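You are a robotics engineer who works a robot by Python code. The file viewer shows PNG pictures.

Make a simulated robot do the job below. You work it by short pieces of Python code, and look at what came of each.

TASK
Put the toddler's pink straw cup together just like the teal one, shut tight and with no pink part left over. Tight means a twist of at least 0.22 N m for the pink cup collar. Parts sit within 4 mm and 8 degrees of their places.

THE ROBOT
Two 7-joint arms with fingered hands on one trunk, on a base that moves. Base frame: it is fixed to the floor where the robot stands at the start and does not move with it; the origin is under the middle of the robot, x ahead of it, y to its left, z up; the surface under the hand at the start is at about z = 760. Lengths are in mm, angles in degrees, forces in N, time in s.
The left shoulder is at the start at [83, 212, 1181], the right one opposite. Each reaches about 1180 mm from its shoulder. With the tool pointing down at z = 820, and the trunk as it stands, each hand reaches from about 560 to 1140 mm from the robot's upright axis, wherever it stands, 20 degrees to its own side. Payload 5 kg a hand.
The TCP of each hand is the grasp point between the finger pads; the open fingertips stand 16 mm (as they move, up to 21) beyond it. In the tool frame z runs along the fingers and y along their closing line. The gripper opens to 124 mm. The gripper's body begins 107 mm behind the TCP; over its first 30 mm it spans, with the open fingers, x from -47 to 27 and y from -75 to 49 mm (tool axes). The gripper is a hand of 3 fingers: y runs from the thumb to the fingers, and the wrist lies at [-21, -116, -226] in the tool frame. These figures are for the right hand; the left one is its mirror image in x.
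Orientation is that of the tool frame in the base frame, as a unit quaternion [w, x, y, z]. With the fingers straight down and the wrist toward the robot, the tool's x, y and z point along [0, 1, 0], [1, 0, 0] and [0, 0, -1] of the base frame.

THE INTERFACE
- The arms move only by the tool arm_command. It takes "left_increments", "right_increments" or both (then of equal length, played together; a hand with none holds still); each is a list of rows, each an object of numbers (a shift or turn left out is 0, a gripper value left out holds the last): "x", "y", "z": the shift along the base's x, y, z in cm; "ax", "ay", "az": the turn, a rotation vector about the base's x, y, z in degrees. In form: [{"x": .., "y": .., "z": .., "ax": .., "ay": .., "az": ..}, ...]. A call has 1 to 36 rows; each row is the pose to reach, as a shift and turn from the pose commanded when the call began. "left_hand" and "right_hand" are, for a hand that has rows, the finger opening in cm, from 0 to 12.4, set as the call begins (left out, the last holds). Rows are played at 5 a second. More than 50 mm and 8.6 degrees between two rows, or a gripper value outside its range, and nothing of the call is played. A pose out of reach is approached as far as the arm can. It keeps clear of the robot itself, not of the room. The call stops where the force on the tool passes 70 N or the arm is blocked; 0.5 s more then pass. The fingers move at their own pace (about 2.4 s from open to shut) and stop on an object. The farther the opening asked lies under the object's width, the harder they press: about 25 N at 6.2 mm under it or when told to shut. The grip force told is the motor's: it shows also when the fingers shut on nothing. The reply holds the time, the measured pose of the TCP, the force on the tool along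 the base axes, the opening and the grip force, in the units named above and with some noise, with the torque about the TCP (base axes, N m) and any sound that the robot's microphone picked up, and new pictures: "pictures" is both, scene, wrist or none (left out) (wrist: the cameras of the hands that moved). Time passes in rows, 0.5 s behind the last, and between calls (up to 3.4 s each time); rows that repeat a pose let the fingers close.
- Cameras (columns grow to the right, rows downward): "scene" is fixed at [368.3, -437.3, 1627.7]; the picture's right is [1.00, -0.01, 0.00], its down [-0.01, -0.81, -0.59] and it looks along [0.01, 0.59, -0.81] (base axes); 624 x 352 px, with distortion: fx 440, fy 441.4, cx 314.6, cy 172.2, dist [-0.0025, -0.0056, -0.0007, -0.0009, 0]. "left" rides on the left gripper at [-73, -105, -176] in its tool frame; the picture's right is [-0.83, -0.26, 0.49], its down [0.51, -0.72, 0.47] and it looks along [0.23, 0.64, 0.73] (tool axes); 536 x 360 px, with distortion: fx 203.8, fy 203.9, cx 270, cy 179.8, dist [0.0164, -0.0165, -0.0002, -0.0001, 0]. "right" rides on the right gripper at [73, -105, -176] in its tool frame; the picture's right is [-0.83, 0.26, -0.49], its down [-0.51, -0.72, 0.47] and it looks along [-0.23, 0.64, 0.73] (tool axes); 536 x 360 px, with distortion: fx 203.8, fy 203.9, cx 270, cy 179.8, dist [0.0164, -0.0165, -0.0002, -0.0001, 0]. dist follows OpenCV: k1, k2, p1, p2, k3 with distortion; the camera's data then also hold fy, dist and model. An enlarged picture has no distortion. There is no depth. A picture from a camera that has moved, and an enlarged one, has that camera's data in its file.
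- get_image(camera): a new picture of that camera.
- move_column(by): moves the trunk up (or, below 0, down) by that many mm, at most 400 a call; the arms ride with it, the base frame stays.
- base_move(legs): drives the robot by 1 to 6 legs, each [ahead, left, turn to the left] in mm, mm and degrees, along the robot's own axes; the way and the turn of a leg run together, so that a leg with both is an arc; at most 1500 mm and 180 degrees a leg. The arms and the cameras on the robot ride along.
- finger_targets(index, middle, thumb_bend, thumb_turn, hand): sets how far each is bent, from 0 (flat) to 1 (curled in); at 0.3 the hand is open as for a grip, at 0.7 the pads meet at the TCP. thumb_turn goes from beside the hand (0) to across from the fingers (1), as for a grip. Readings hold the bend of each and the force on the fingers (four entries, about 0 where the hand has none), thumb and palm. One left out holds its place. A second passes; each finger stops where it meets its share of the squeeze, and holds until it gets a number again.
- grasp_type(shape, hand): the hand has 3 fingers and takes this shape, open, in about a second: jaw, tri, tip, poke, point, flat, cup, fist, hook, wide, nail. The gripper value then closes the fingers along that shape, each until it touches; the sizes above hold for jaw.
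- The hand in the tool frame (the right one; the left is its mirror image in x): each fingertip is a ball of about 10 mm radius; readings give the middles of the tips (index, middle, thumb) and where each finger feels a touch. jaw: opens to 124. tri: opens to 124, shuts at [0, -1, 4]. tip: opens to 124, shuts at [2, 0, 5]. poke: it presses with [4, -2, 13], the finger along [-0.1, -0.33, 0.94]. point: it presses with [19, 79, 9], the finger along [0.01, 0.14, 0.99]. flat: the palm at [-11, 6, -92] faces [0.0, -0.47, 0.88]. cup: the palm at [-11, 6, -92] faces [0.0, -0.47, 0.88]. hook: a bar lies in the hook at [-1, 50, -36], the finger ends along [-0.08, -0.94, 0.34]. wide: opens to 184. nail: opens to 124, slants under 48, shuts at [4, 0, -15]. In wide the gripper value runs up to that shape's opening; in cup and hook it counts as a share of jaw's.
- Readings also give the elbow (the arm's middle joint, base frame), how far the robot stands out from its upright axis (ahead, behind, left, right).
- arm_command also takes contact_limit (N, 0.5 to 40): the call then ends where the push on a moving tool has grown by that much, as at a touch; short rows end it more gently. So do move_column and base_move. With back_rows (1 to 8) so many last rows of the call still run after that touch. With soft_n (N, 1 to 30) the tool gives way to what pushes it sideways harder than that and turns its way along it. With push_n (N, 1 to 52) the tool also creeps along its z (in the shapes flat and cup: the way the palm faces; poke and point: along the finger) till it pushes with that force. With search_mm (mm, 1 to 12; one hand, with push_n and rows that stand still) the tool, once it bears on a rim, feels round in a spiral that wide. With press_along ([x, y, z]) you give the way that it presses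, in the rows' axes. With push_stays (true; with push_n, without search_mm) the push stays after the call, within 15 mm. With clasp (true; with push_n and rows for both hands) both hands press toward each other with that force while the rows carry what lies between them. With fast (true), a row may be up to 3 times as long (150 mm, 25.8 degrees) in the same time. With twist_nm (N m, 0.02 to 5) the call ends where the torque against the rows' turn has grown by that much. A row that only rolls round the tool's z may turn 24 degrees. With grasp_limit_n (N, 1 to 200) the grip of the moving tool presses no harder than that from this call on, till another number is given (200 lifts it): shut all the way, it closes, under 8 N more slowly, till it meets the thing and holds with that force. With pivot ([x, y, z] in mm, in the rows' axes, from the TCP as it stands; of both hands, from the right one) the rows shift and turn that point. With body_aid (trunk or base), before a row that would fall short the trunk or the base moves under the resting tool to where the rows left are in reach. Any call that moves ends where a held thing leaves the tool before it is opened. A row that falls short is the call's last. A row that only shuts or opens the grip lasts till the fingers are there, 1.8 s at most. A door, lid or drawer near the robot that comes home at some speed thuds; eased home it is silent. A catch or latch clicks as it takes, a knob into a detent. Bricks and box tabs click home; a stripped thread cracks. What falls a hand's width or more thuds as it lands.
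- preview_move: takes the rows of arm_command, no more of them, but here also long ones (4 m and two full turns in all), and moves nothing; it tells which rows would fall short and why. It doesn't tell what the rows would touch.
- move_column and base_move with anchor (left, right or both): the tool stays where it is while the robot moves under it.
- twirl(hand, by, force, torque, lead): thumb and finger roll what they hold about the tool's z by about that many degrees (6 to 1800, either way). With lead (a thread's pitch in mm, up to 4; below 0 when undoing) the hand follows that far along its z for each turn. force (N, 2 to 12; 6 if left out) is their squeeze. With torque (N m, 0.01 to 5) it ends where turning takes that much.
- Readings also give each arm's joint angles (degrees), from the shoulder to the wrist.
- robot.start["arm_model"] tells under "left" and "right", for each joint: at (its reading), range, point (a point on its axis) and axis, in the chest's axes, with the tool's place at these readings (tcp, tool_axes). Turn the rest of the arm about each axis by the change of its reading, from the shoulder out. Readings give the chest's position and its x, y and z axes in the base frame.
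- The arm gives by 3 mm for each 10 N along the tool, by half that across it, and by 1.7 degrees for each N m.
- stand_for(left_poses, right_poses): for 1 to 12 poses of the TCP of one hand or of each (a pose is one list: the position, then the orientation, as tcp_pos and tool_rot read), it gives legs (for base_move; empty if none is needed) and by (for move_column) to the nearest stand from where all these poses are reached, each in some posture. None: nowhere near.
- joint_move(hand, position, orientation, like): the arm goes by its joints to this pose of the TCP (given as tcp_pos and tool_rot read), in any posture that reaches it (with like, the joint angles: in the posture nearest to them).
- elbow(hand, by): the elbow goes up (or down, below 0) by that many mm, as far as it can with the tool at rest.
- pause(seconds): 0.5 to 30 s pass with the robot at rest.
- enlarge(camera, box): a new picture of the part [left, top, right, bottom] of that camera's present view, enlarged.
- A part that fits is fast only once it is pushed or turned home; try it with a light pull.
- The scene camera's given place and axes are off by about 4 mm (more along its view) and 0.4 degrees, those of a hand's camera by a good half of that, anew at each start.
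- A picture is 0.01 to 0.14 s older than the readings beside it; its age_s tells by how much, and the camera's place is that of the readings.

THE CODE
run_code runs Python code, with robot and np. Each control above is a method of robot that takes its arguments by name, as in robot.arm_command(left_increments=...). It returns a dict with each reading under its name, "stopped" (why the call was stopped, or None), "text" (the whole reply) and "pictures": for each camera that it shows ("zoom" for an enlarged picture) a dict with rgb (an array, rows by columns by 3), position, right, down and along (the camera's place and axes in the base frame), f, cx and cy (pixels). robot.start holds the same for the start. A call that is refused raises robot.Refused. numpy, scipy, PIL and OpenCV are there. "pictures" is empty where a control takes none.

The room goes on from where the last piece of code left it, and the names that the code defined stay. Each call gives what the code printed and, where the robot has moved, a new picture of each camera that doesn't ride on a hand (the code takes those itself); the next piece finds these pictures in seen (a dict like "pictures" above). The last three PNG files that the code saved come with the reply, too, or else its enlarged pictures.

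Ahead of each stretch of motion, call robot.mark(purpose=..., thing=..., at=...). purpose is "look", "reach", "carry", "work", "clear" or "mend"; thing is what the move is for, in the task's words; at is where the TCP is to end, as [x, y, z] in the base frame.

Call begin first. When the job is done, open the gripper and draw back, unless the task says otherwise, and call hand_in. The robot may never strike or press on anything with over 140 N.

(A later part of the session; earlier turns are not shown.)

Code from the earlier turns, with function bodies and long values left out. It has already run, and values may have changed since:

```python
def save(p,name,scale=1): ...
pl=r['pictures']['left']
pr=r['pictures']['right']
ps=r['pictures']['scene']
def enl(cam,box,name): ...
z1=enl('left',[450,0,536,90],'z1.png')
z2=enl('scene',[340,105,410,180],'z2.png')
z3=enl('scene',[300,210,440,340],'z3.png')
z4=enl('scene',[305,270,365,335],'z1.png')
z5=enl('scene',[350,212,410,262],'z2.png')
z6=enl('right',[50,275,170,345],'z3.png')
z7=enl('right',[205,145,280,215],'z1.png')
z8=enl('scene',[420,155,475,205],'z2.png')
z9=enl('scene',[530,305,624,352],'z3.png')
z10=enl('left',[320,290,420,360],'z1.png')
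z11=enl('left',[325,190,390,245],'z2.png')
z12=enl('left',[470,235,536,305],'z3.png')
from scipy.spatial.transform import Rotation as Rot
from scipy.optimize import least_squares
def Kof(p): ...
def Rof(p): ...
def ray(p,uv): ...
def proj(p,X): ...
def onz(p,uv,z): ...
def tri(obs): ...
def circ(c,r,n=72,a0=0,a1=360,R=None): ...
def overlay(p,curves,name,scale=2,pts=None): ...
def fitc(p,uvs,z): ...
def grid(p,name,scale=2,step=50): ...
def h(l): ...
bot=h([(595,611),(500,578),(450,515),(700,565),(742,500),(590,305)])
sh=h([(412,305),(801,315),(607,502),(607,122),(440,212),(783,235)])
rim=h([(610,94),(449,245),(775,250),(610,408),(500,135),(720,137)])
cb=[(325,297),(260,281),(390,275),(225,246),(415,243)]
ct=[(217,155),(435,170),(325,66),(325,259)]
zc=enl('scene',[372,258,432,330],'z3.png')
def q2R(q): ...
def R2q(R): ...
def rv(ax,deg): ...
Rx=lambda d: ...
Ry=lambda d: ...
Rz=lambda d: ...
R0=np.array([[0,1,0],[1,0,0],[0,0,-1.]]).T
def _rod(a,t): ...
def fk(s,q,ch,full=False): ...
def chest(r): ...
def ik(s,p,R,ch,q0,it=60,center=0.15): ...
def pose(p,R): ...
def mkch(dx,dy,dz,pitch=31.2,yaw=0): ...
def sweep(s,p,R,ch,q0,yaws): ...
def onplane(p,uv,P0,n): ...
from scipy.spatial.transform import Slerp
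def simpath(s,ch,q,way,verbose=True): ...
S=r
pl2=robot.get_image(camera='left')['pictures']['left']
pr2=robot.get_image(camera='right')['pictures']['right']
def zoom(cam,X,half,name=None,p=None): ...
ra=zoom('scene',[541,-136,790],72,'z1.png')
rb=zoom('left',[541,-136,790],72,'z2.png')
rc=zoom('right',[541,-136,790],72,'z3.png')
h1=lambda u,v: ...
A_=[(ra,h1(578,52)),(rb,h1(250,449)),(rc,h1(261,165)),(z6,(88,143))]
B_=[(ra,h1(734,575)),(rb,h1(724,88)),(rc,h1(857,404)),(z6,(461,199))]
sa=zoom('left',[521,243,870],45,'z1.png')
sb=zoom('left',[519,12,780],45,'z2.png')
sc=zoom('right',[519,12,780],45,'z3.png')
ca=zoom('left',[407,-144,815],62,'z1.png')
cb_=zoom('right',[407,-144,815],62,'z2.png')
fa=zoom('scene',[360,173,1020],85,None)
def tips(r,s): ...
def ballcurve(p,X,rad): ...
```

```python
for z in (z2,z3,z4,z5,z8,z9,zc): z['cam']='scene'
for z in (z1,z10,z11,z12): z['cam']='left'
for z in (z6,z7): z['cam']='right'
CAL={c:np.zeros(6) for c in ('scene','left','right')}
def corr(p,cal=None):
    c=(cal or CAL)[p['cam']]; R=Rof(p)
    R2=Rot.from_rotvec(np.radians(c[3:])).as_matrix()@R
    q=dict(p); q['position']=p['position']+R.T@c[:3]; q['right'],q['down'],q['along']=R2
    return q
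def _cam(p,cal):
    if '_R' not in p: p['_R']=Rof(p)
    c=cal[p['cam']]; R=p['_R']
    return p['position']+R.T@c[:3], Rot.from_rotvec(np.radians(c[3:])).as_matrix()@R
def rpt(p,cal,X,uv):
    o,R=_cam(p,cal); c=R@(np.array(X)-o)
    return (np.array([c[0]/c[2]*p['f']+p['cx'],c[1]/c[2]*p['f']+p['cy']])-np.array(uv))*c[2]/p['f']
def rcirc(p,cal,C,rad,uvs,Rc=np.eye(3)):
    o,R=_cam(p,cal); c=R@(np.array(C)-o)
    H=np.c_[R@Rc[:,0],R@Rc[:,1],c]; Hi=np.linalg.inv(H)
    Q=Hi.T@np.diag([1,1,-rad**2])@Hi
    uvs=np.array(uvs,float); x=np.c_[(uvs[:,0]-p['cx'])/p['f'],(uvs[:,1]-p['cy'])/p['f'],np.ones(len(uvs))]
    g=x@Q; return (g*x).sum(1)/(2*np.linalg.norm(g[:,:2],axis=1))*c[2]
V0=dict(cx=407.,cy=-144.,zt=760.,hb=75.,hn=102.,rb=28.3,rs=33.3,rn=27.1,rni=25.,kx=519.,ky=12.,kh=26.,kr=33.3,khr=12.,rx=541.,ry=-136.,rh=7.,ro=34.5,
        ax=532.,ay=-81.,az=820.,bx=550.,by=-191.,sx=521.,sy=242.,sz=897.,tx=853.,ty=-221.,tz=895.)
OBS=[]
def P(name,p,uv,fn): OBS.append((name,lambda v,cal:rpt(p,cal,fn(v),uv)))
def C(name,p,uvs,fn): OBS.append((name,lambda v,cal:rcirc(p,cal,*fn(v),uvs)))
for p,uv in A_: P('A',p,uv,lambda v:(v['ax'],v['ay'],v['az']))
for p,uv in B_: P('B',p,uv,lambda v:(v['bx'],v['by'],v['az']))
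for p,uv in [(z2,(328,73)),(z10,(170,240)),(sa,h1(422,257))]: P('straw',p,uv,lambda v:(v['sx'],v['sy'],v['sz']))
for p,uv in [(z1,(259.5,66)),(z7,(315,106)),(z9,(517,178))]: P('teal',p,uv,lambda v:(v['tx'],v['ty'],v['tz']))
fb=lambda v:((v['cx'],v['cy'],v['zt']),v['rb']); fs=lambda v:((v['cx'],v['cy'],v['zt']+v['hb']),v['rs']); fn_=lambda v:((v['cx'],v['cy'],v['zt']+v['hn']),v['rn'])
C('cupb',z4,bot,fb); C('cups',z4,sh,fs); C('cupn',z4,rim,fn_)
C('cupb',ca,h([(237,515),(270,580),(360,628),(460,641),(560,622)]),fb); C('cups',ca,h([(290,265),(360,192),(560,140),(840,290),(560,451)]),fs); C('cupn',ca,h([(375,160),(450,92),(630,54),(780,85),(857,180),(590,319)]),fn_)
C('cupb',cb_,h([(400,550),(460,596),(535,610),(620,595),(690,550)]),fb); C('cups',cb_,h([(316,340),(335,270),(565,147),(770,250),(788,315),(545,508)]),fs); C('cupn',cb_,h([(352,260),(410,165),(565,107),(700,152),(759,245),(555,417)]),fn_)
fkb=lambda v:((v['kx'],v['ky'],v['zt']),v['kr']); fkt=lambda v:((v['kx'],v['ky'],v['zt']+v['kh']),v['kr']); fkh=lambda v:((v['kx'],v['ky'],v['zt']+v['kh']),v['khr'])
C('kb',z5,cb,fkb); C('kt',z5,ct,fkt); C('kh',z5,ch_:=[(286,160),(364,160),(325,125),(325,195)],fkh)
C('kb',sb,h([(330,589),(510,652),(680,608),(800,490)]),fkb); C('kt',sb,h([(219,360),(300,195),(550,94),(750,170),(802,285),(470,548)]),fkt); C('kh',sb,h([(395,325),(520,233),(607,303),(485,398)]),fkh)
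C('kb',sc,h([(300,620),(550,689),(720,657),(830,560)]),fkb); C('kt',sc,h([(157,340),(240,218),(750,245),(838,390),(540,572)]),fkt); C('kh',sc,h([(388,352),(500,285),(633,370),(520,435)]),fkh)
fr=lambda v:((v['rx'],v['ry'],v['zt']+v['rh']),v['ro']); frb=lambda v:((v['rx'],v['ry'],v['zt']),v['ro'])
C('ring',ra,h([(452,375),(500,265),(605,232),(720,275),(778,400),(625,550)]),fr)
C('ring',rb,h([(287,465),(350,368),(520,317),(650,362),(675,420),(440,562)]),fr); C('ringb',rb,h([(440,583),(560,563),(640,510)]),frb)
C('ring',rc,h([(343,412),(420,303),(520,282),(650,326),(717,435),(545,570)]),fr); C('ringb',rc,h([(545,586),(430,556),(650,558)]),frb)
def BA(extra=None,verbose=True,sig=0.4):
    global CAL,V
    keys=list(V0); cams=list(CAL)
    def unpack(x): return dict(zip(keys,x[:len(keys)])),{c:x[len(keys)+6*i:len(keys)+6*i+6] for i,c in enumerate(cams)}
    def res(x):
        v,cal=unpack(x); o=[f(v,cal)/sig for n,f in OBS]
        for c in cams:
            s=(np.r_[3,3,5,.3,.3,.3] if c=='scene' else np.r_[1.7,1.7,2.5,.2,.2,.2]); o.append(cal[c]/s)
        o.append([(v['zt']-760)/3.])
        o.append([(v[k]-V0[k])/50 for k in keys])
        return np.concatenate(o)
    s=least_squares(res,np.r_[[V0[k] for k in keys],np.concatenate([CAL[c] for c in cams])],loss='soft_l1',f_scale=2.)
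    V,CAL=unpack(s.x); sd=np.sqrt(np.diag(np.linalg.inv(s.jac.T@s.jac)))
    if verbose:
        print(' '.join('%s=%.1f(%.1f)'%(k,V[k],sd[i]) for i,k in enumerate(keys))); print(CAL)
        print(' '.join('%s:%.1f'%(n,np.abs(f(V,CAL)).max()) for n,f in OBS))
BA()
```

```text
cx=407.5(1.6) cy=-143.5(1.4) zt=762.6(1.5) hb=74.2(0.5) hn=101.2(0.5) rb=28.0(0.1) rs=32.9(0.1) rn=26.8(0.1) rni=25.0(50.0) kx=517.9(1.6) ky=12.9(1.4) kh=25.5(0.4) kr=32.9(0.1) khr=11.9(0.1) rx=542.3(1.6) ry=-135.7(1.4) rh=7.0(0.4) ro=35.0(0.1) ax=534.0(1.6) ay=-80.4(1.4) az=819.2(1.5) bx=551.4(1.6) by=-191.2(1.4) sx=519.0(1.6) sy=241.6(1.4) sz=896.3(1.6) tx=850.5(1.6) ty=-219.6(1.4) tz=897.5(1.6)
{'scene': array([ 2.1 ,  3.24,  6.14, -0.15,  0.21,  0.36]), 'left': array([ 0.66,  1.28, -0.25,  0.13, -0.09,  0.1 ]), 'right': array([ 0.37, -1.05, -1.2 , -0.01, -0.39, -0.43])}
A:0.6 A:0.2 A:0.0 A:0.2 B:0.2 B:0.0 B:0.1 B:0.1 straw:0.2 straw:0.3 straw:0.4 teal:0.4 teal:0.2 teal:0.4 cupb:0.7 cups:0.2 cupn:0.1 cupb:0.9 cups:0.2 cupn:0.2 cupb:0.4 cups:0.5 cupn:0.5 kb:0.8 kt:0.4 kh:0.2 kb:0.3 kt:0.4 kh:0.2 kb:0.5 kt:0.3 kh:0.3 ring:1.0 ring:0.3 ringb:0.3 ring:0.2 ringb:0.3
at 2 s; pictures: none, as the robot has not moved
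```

```python
RC=np.array([V['rx'],V['ry'],V['zt']]); dA=np.array([V['ax']-V['bx'],V['ay']-V['by'],0]); dA/=np.linalg.norm(dA); nH=np.array([-dA[1],dA[0],0])
print(np.degrees(np.arctan2(dA[1],dA[0])))
for p,l in [(rc,[(355,360),(300,343),(250,322),(215,295),(204,265),(200,208),(261,165)]),(rc,[(705,495),(770,520),(810,529),(840,522),(879,470),(857,404)]),(rb,[(620,338),(680,295),(712,260),(730,220),(749,135),(724,88)])]:
    H=onplane(corr(p),h(l),RC,nH); print(np.c_[(H-RC)@dA,H[:,2]-V['zt']].T)
def cur(s): return np.array(S[s+'_tcp_pos'],float),q2R(S[s+'_tool_rot'])
CMD={s:cur(s) for s in ('left','right')}
def path(p0,R0_,way,n=None,vmax=40.,wmax=7.5,ease=True):
    """way: list of (p,R); smooth spline-like path, returns list of (p,R)"""
    from scipy.interpolate import PchipInterpolator
    Ps=np.array([p0]+[np.array(w[0],float) for w in way]); Rs=Rot.from_matrix([R0_]+[w[1] for w in way])
    d=[max(np.linalg.norm(Ps[i+1]-Ps[i])/vmax,np.degrees((Rs[i+1]*Rs[i].inv()).magnitude())/wmax,1e-3) for i in range(len(way))]
    u=np.r_[0,np.cumsum(d)]; f=PchipInterpolator(u,Ps) if len(way)>1 else (lambda t: Ps[0]+(Ps[1]-Ps[0])*t/u[1]); sl=Slerp(u,Rs)
    def make(n):
        t=np.arange(1,n+1)/n
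        if ease and n>3:
            w=np.minimum(1,np.minimum(np.arange(1,n+1),np.arange(n,0,-1))/2.5); t=np.cumsum(w)/w.sum()
        t=np.clip(t*u[-1],0,u[-1]); return [(f(x),sl(x).as_matrix()) for x in t]
    if n: return make(n)
    n=max(1,int(np.ceil(u[-1])))
    while True:
        o=make(n); pp=[(p0,R0_)]+o
        if all(np.linalg.norm(pp[i+1][0]-pp[i][0])<=min(49,vmax*1.2) and np.degrees(Rot.from_matrix(pp[i+1][1]@pp[i][1].T).magnitude())<=wmax*1.1 for i in range(n)): return o
        n+=1
def rows(s,poses):
    p0,Rr=CMD[s]; o=[]
    for p,R in poses:
        d=(np.array(p)-p0)/10; a=np.degrees(Rot.from_matrix(R@Rr.T).as_rotvec())
        o.append(dict(x=float(d[0]),y=float(d[1]),z=float(d[2]),ax=float(a[0]),ay=float(a[1]),az=float(a[2])))
    return o
def plan(left=None,right=None,vmax=40.,wmax=7.5,ease=True):
    w={k:v for k,v in (('left',left),('right',right)) if v is not None}
    n=max(len(path(*CMD[s],w[s],vmax=vmax,wmax=wmax,ease=ease)) for s in w)
    return {s:path(*CMD[s],w[s],n=n,vmax=vmax,wmax=wmax,ease=ease) for s in w}
def show(r,sides=('left','right')):
    print('t',r['t'],'stopped',r['stopped'])
    for s in sides:
        p=np.array(r[s+'_tcp_pos']); R=q2R(r[s+'_tool_rot'])
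        print(s,p,'dp',p-CMD[s][0],'dR',np.degrees(Rot.from_matrix(R@CMD[s][1].T).as_rotvec()),'F',r[s+'_contact_force'],'T',r[s+'_torque'],'w',r[s+'_width'],'g',r[s+'_grasp_force'])
        print('   ff',r[s+'_finger forces'],'tips',r[s+'_fingertips'],'q',r[s+'_joint angles'],'elb',r[s+'_elbow'])
    std=set(robot.start.keys())
    for line in r['text'].split('\n'):
        if line.split(':')[0] not in std: print('  >>',line)
def go(pl,sides=None,**kw):
    global S
    a={s+'_increments':rows(s,pl[s]) for s in pl}
    r=robot.arm_command(**a,**kw); S=r
    for s in pl:
        CMD[s]=(np.array(pl[s][-1][0],float),pl[s][-1][1])
    show(r,sides or tuple(pl))
    if r['stopped']:
        for s in pl: CMD[s]=cur(s)
    return r
def prev(pl):
    print(robot.preview_move(**{s+'_increments':rows(s,pl[s]) for s in pl})['text'])
RG=Rz(98.9-180)@R0
pl_=plan(left=[(RC+[-30,40,210],Rz(-65)@R0),(RC+[0,0,115],RG)]); print(len(pl_['left'])); prev(pl_)
```

```text
98.93868064416979
[[35.85 46.34 55.86 62.53 64.75 65.83 55.79]
 [ 4.17  2.76  3.5   8.41 17.44 35.97 57.08]]
[[-35.46 -49.53 -57.79 -62.82 -65.54 -56.35]
 [  3.34   3.21   5.62  12.74  37.49  57.13]]
[[-38.12 -53.44 -60.94 -63.99 -64.84 -55.8 ]
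 [  3.12   2.37   6.12  15.    37.47  57.04]]
12
every row is in reach
left fingertips at the last pose, as now bent (base frame): [[544.0, -208.0, 873.0], [568.0, -204.0, 872.0], [530.0, -65.0, 875.0]]
at 2 s; pictures: scene
```

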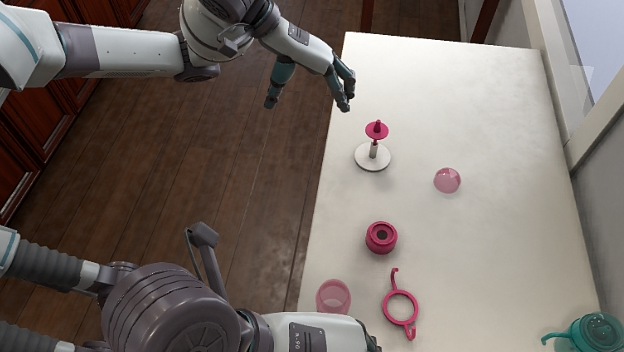

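```python
robot.mark(purpose='reach',thing='pink handle ring',at=[542,-136,795])
r=robot.grasp_type(shape='wide',hand='left'); S=r; show(r,('left',))
r=go(pl_,left_hand=16.0)
pl3=robot.get_image(camera='left')['pictures']['left']; save(pl3,'l.png',2)
ra2=zoom('scene',RC+[0,0,70],130,'z1.png')
rc2=zoom('right',RC+[0,0,70],130,'z2.png')
```

```text
t 3.3 stopped None
left [ 359.1  173.1 1018.4] dp [-1.4  0.  -0.4] dR [0. 0. 0.] F [-0.5, -0.1, -0.5] T [-0.02, 0.02, -0.04] w 174.8 g 0.0
   ff [0.0, 0.0, 0.0, 0.0, 0.0, 0.0] tips [[-8.4, 100.6, -17.2], [16.4, 97.2, -15.0], [1.4, -101.5, -17.6]] q [70.5, 39.8, -15.0, 132.0, 43.8, -114.8, 39.5] elb [76.2, 438.5, 914.3]
t 6.3 stopped None
left [ 539.3 -135.6  876.4] dp [-2.98  0.07 -1.25] dR [ 0.35 -0.09 -0.41] F [0.9, -0.7, 0.2] T [0.02, -0.01, 0.0] w 160.4 g 0.1
   ff [0.1, 0.0, 0.0, 0.1, 0.1, 0.0] tips [[-9.4, 89.0, -7.8], [16.5, 89.9, -6.9], [-0.2, -90.7, -8.0]] q [89.0, 15.9, -45.7, 79.3, 71.9, -82.6, -35.3] elb [221.7, 246.8, 952.2]
  >> left joints allow a turn about the tool's z of: [130.0, -200.0]
at 6 s; pictures: scene, l.png, z1.png, z2.png
```

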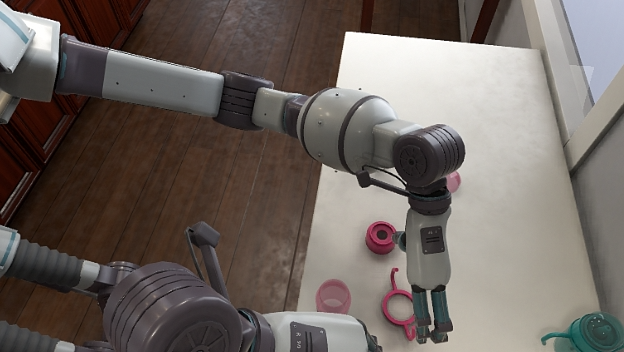

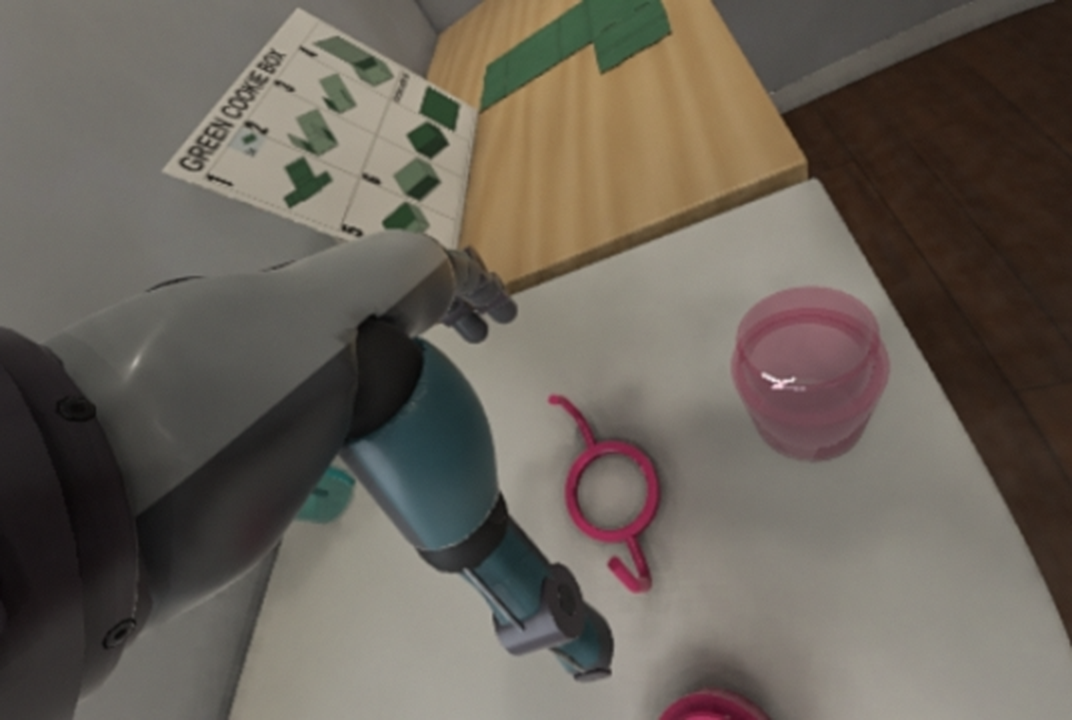

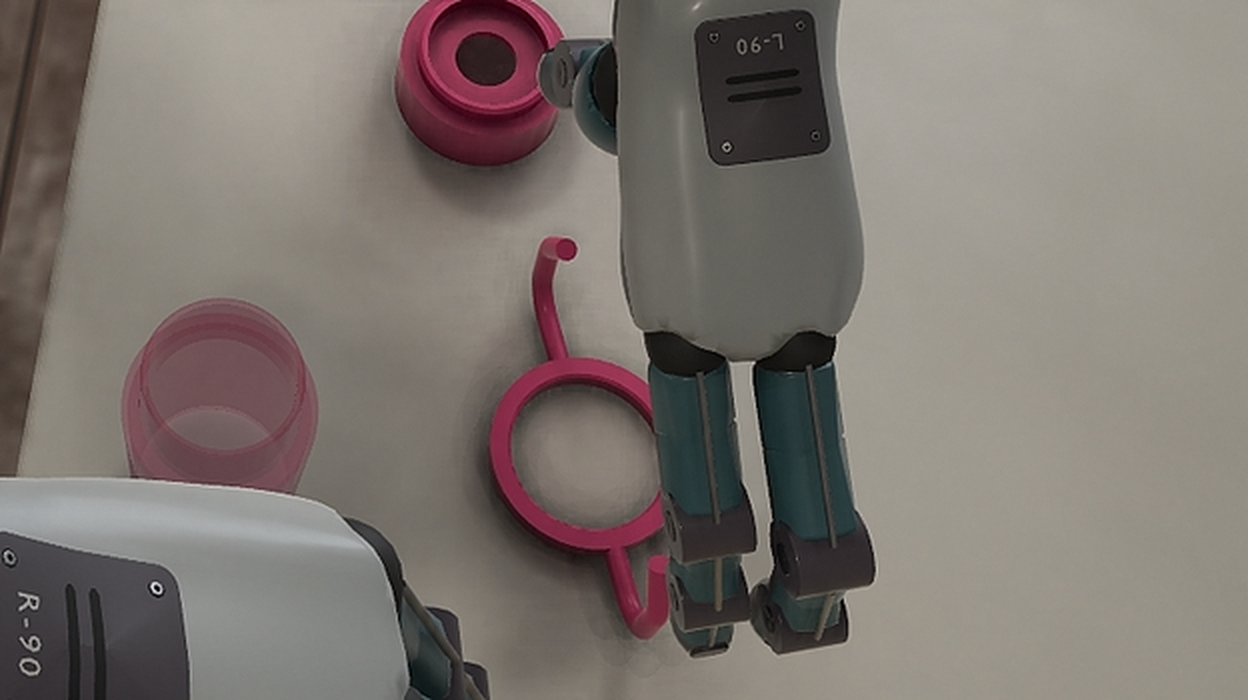

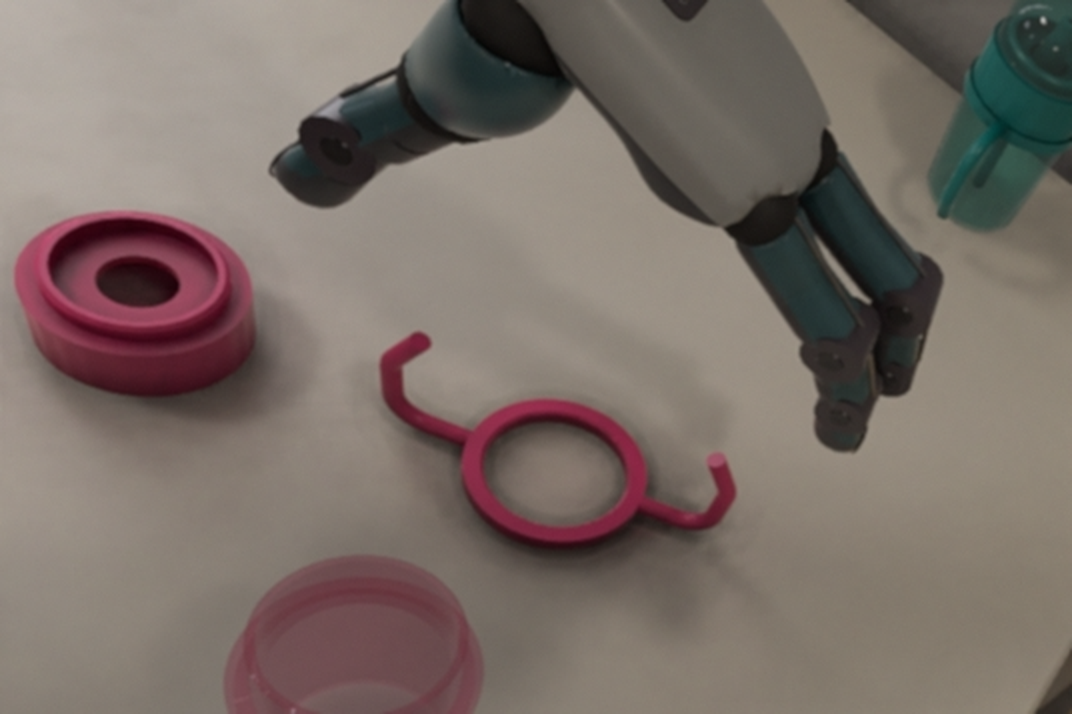

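```python
T=tips(S,'left'); print(T)
f1=zoom('left',(T[0]+T[1])/2,32); overlay(corr(f1),[ballcurve(corr(f1),X,10) for X in T],'z1.png')
f2=zoom('left',T[2],25); overlay(corr(f2),[ballcurve(corr(f2),X,10) for X in T],'z2.png')
f3=zoom('scene',(T[0]+T[1])/2,32); overlay(corr(f3),[ballcurve(corr(f3),X,10) for X in T],'z3.png')
pl3['cam']='left'; pr2['cam']='right'; pl2['cam']='left'; ps['cam']='scene'
print('wood corner',tri([(corr(pl3),(403,81)),(corr(pr2),(205,316))]),'white corner',tri([(corr(pl3),(409,89.5)),(corr(pr2),(195,308))]))
```

```text
[[ 543.13 -225.06  883.66]
 [ 568.88 -222.12  882.82]
 [ 525.7   -45.97  884.93]]
wood corner (array([ 303.4, -356.4,  759.2]), array([0.2, 0.2])) white corner (array([ 308.3, -330.8,  761.3]), array([1.4, 1.4]))
at 6 s; pictures: z1.png, z2.png, z3.png
```

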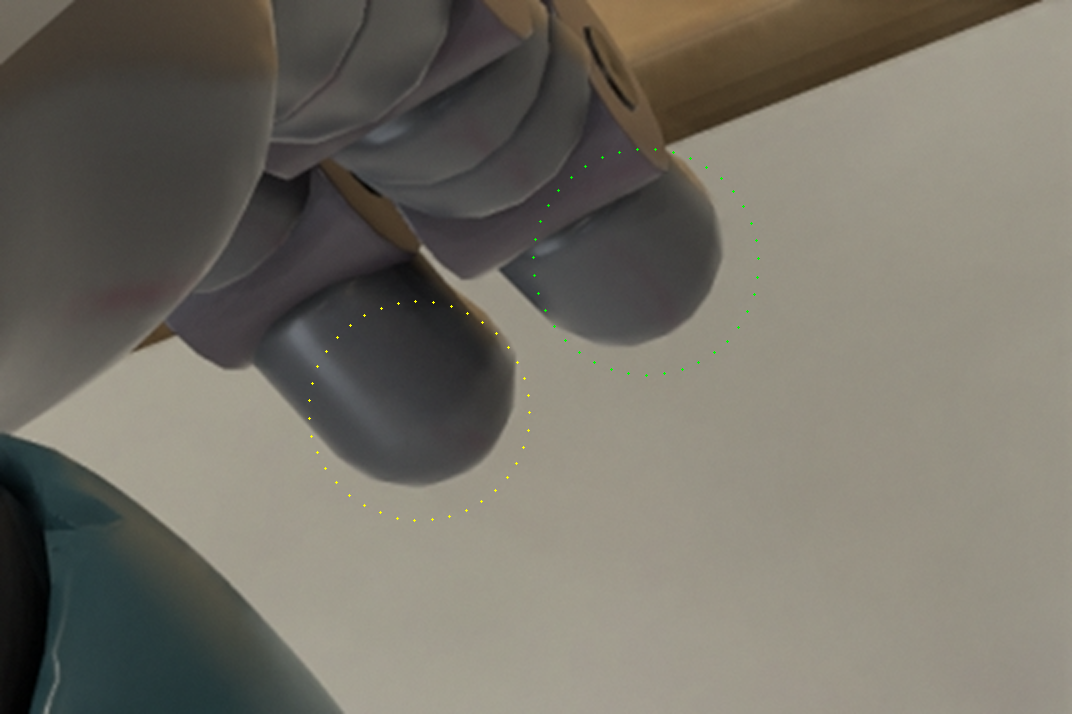

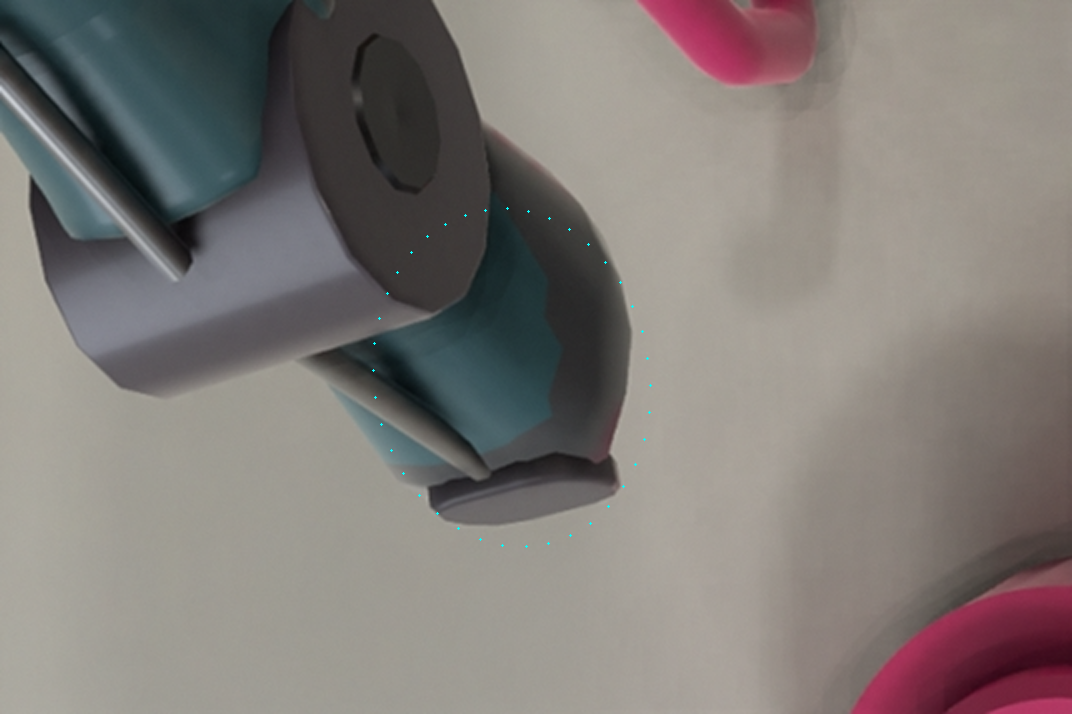

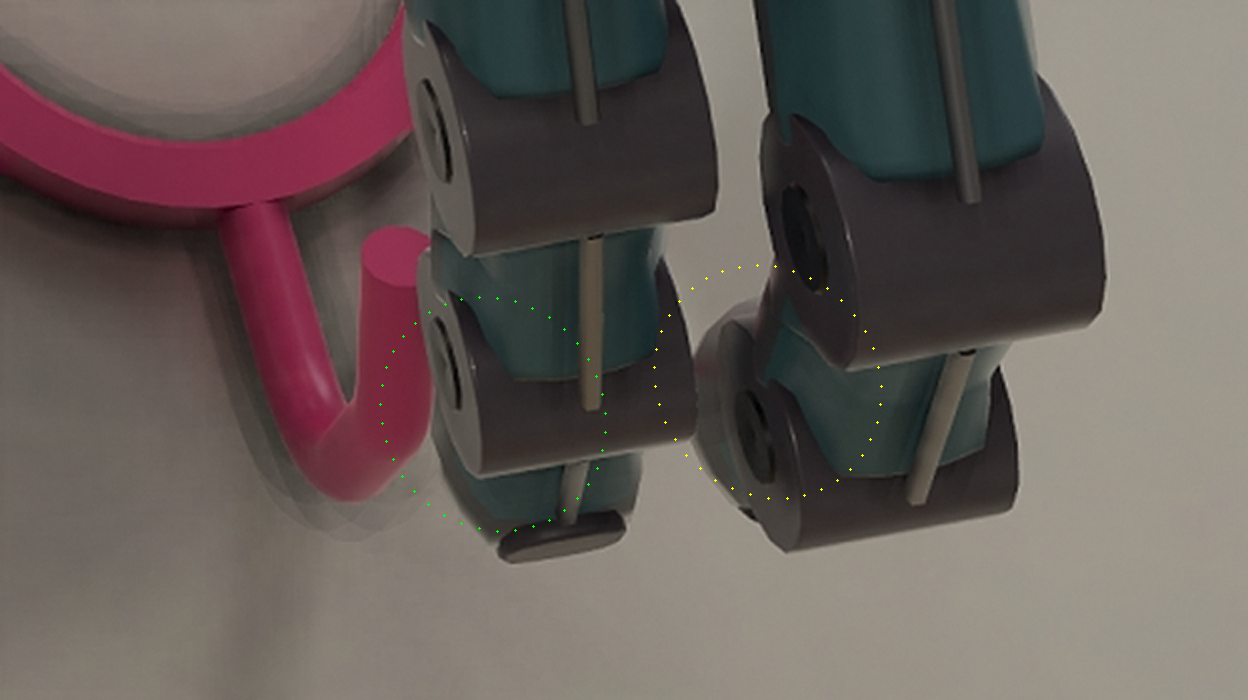

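```python
rd=zoom('left',RC+[0,0,25],72,'z1.png')
cd=zoom('left',[407,-144,815],62,'z2.png')
print(robot.pause.__doc__)
```

```text
None
at 6 s; pictures: z1.png, z2.png
```

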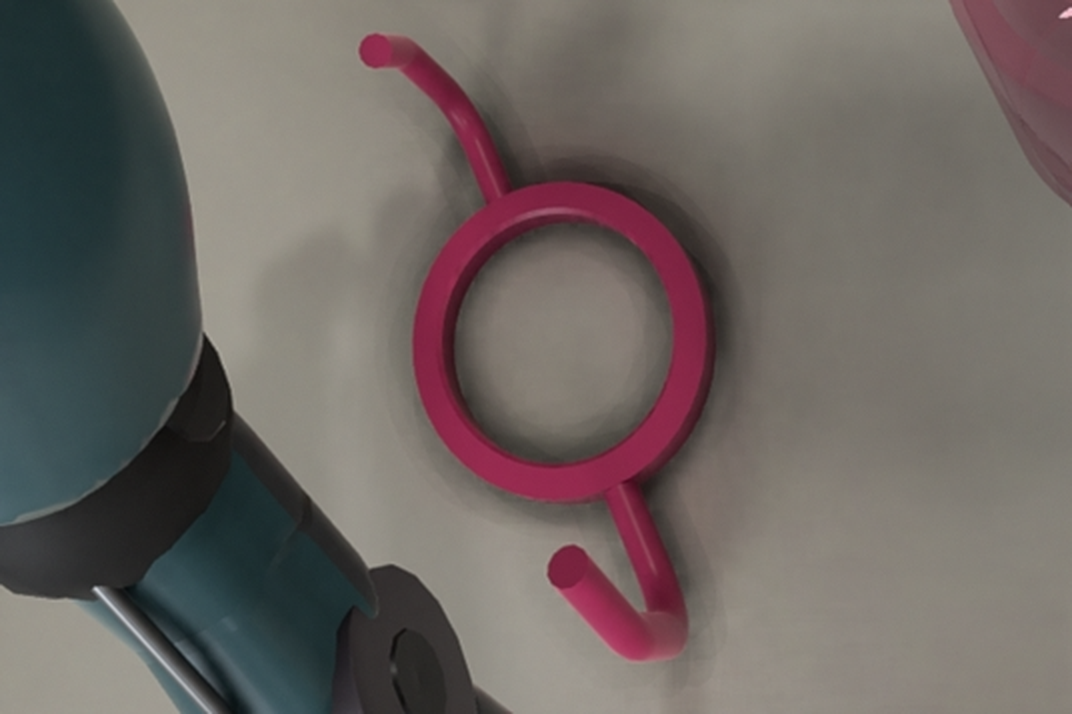

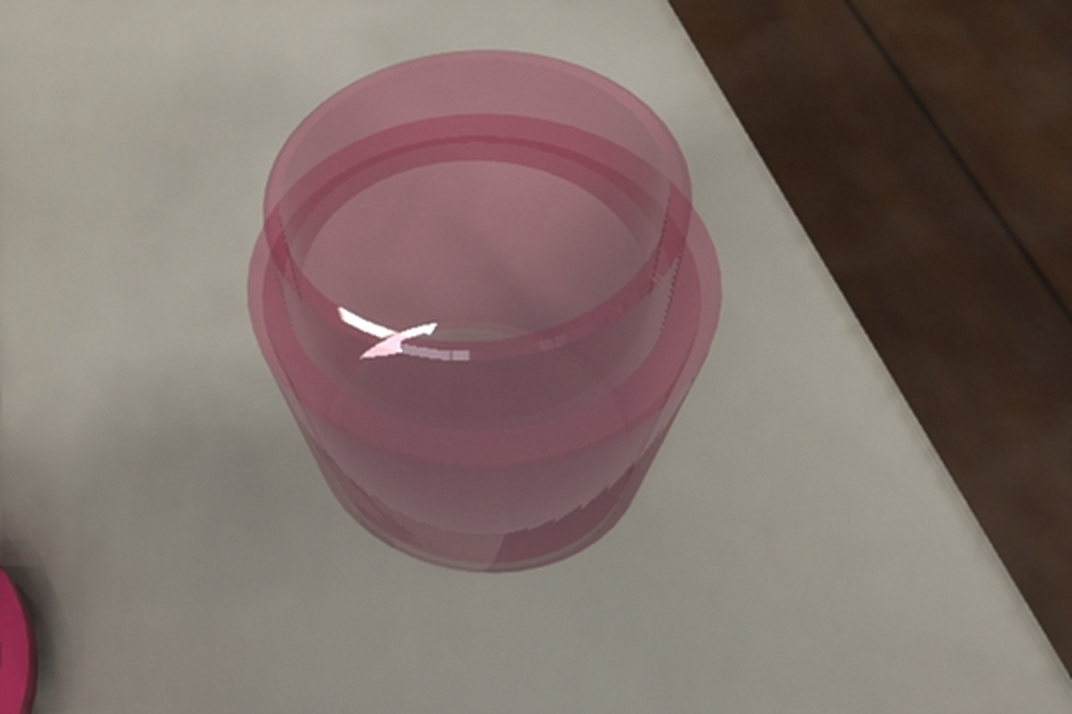

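```python
for i in range(4):
    r=robot.get_image(camera='left'); print(r['pictures']['left']['position'],r['pictures']['left']['along'],r.get('left_tcp_pos'),r.get('t'))
print(rd['position'],cd['position'], list(r.keys()))
p,R=cur('left'); print(p+R@np.array([-73,-105,-176]))
P('A',rd,h1(568,567),lambda v:(v['ax'],v['ay'],v['az'])); P('B',rd,h1(376,51),lambda v:(v['bx'],v['by'],v['az']))
C('ring',rd,h([(413,345),(455,235),(565,181),(660,225),(707,335),(560,500),(460,460)]),fr); C('ringb',rd,h([(716,340),(690,435)]),frb)
C('cupb',cd,h([(350,515),(420,560),(490,573),(570,555),(620,520)]),fb); C('cups',cd,h([(248,290),(480,113),(721,290),(485,466)]),fs); C('cupn',cd,h([(264,205),(330,98),(485,50),(630,97),(691,195),(480,358)]),fn_)
BA()
```

```text
[ 452.6  -45.4 1051.5] [ 0.33 -0.6  -0.73] None None
[ 452.6  -45.4 1051.5] [ 0.33 -0.6  -0.73] None None
[ 452.6  -45.4 1051.5] [ 0.33 -0.6  -0.73] None None
[ 452.6  -45.4 1051.5] [ 0.33 -0.6  -0.73] None None
[ 452.6  -45.4 1051.5] [ 452.6  -45.4 1051.5] ['stopped', 'text', 'taken', 'pictures']
[ 451.33  -43.61 1052.83]
cx=405.7(0.3) cy=-143.8(0.3) zt=762.4(1.5) hb=74.6(0.5) hn=101.5(0.5) rb=28.1(0.1) rs=32.9(0.1) rn=26.8(0.1) rni=25.0(50.0) kx=516.2(0.4) ky=12.7(0.3) kh=25.6(0.4) kr=32.9(0.1) khr=11.9(0.1) rx=540.5(0.4) ry=-135.9(0.4) rh=6.9(0.4) ro=35.0(0.1) ax=532.1(0.4) ay=-80.7(0.4) az=818.9(1.5) bx=549.6(0.4) by=-191.5(0.4) sx=517.1(0.5) sy=241.3(0.5) sz=896.8(1.6) tx=848.9(0.6) ty=-220.0(0.6) tz=897.2(1.5)
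{'scene': array([ 1.15,  3.71,  5.31, -0.17,  0.27,  0.34]), 'left': array([ 1.44,  1.42, -2.16,  0.24, -0.03,  0.02]), 'right': array([ 0.62,  0.03, -2.  ,  0.04, -0.32, -0.42])}
A:0.4 A:0.3 A:0.1 A:0.2 B:0.1 B:0.0 B:0.1 B:0.2 straw:0.3 straw:0.4 straw:0.2 teal:0.5 teal:0.2 teal:0.4 cupb:0.9 cups:0.3 cupn:0.1 cupb:0.8 cups:0.3 cupn:0.3 cupb:0.4 cups:0.4 cupn:0.5 kb:0.8 kt:0.4 kh:0.2 kb:0.2 kt:0.4 kh:0.3 kb:0.5 kt:0.3 kh:0.2 ring:1.0 ring:0.3 ringb:0.3 ring:0.2 ringb:0.4 A:0.3 B:0.2 ring:0.6 ringb:0.1 cupb:0.7 cups:0.3 cupn:0.5
at 6 s; pictures: none, as the robot has not moved
```

```python
MOUNT={'left':(np.array([-73,-105,-176.]),R0.T@Rof(pl).T),'right':(np.array([73,-105,-176.]),R0.T@Rof(pr).T)}
def toolfrom(p,s):
    t,Rm=MOUNT[s]; R=Rof(p).T@Rm.T; return p['position']-R@t,R
def tool(s): return toolfrom(robot.get_image(camera=s)['pictures'][s],s)
for p,s in [(pl,'left'),(pl2,'left'),(pl3,'left'),(pr,'right'),(pr2,'right')]:
    a,b=toolfrom(p,s); print(s,a,np.degrees(Rot.from_matrix(b@R0.T).as_rotvec()))
print(tool('right')[0],S['right_tcp_pos'],S['left_tcp_pos'],CMD['left'][0])
print(MOUNT)
for s in ('left','right'): print(fk(s,S[s+'_joint angles'],chest(S))[0])
print(S['chest position'],S['chest axes'],S['robot x, y, heading'])
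```

```text
left [ 631.1  247.7 1016.8] [0. 0. 0.]
left [ 359.63  172.72 1019.4 ] [-0.01 -0.06 -0.52]
left [ 540.62 -137.5   875.15] [  0.19   0.15 -81.32]
right [ 653.3 -235.2 1053.9] [0. 0. 0.]
right [ 376.15 -309.51 1055.73] [-0.03 -0.05 -0.56]
[ 376.45 -310.51 1054.21] [376.4, -309.7, 1055.3] [539.3, -135.6, 876.4] [ 542.28 -135.67  877.65]
{'left': (array([ -73., -105., -176.]), array([[-0.83,  0.51,  0.23],
       [-0.26, -0.72,  0.64],
       [ 0.49,  0.47,  0.73]])), 'right': (array([  73., -105., -176.]), array([[-0.83, -0.51, -0.23],
       [ 0.26, -0.72,  0.64],
       [-0.49,  0.47,  0.73]]))}
[ 539.33 -138.26  875.44]
[ 376.82 -310.59 1056.1 ]
[-208.8, -70.8, 1191.6] [[0.8554, -0.0075, -0.518], [0.0088, 1.0, -0.0001], [0.518, -0.0045, 0.8554]] [-274.5, -68.5, -0.8]
at 6 s; pictures: none, as the robot has not moved
```

```python
RC=np.array([540.5,-135.9,762.])
RG=Rz(-131)@R0
PG=RC-2*RG[:,0]
off=np.array([1.5,1.0,0])
w=path(*CMD['left'],[(PG+off+[0,0,92],RG)],n=9)+path(PG+off+[0,0,92],RG,[(PG+off+[0,0,36],RG)],n=4)
pl_={'left':w}; prev(pl_)
robot.mark(purpose='reach',thing='pink handle ring',at=[542,-135,782])
r=go(pl_,left_hand=8.4)
print(tool('left')[0],fk('left',S['left_joint angles'],chest(S))[0],PG)
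re=zoom('left',RC+[0,0,15],72,'z1.png')
rf=zoom('scene',RC+[0,0,15],72,'z2.png')
rg=zoom('right',RC+[0,0,15],72,'z3.png')
```

```text
every row is in reach
left fingertips at the last pose, as now bent (base frame): [[475.0, -196.0, 806.0], [493.0, -213.0, 805.0], [599.0, -66.0, 806.0]]
t 9.3 stopped None
left [ 540.5 -133.   797.5] dp [ 0.01  0.59 -0.5 ] dR [-0.15 -0.07  0.14] F [0.1, -0.1, 0.1] T [0.01, 0.01, 0.01] w 82.6 g 0.1
   ff [0.0, 0.0, 0.0, 0.0, 0.1, 0.0] tips [[-7.7, 50.8, 4.4], [15.0, 51.2, 5.0], [0.7, -52.6, 2.9]] q [97.5, 8.1, -58.4, 51.7, 91.5, -97.2, -91.1] elb [256.3, 177.7, 1006.0]
  >> left joints allow a turn about the tool's z of: [80.0, -180.0]
[ 539.97 -132.45  797.9 ] [ 541.1  -132.49  799.06] [ 538.99 -134.59  762.  ]
at 9 s; pictures: scene, z1.png, z2.png, z3.png
```

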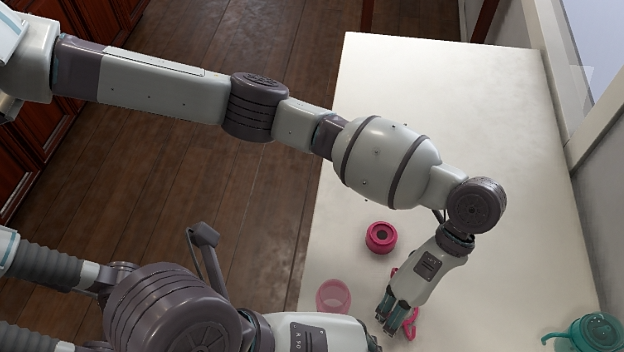

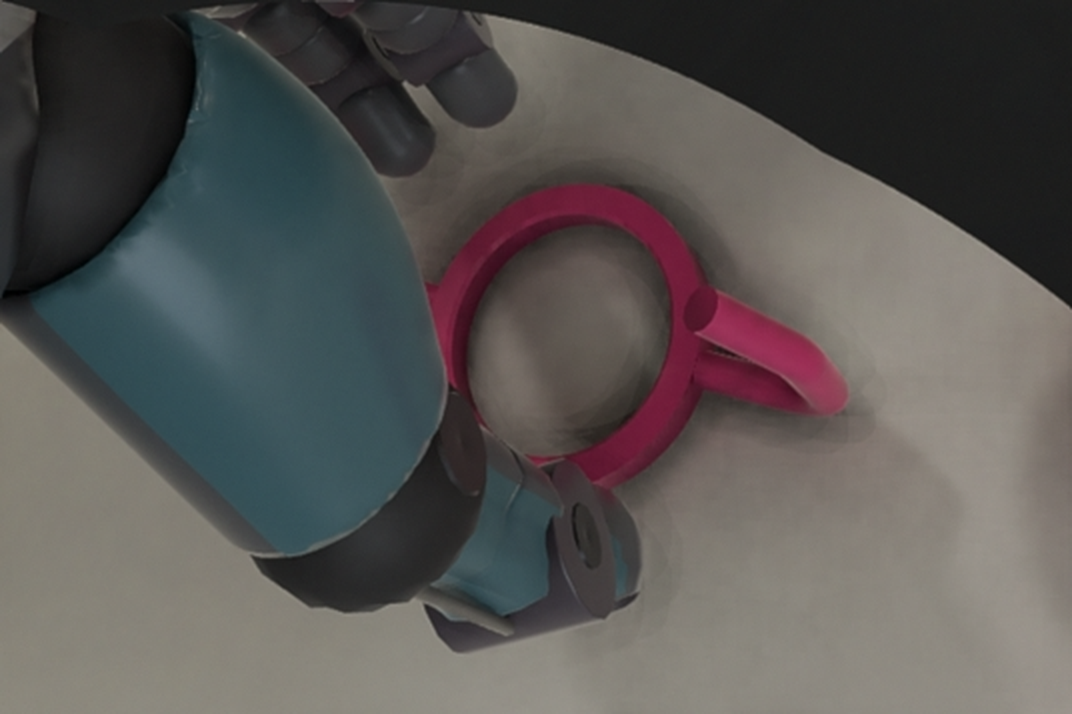

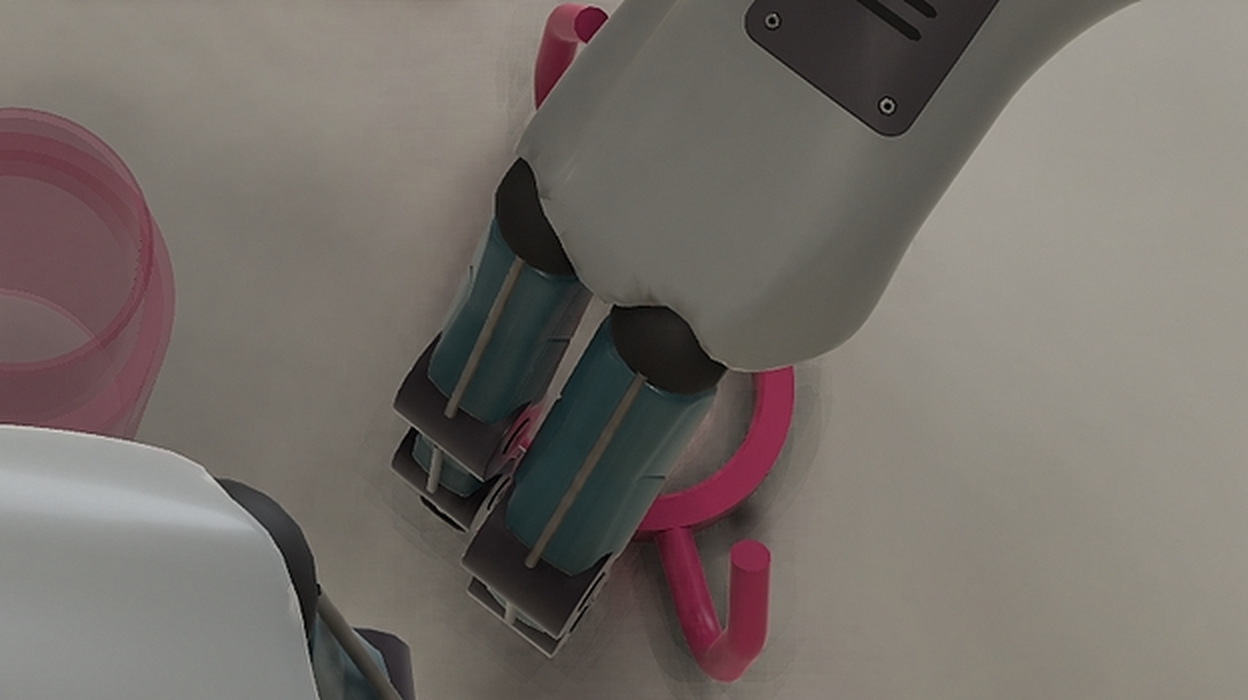

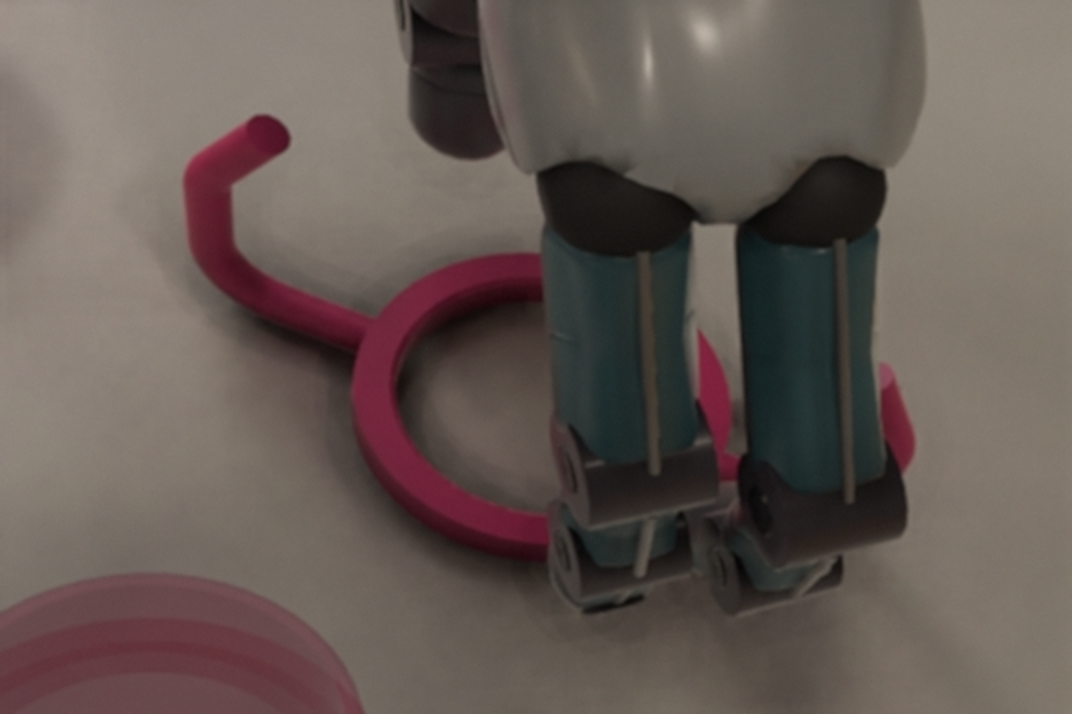

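```python
def line(s,target,steps,R=None):
    p0,Rr=CMD[s]; R=Rr if R is None else R
    return [(np.array(t,float),R) for t in target] if steps is None else [(p0+(np.array(target)-p0)*k/steps,R) for k in range(1,steps+1)]
xy=PG[:2]+[0,-0.6]
zs=[793,788,784,781,779.5,778.5,777.5,776.5,775.5,774.5,773.5,772.5,771.5,770.5]
r=go({'left':[(np.r_[xy,z],RG) for z in zs]},contact_limit=2.0)
print(tool('left')[0],fk('left',S['left_joint angles'],chest(S))[0])
re=zoom('left',RC+[0,0,10],62,'z1.png')
rg=zoom('right',RC+[0,0,10],62,'z3.png')
```

```text
t 12.1 stopped stopped in row 11 (left hand): the force on the tool changed by as much as was asked; the commanded pose now lies on the row's line, as far along as the tool got
left [ 539.  -136.3  775.9] dp [ 0.01 -1.11  5.4 ] dR [-0.25 -0.03  0.14] F [0.6, 0.2, 0.6] T [0.0, 0.0, 0.03] w 83.1 g 0.1
   ff [0.0, 0.6, 0.1, 0.0, 0.0, 0.0] tips [[-7.8, 51.9, 5.2], [15.2, 52.0, 5.8], [-0.3, -52.0, 2.6]] q [96.3, 7.5, -58.5, 50.5, 90.5, -96.1, -92.4] elb [253.0, 171.5, 994.8]
  >> left_touch: [-, [10.4, 50.7, 16.4], -]
  >> left joints allow a turn about the tool's z of: [80.0, -180.0]
  >> stopped in row 11 (left hand): the force on the tool changed by as much as was asked; the commanded pose now lies on the row's line, as far along as the tool got
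[ 539.1  -136.96  776.53] [ 539.73 -135.36  776.71]
at 12 s; pictures: scene, z1.png, z3.png
```

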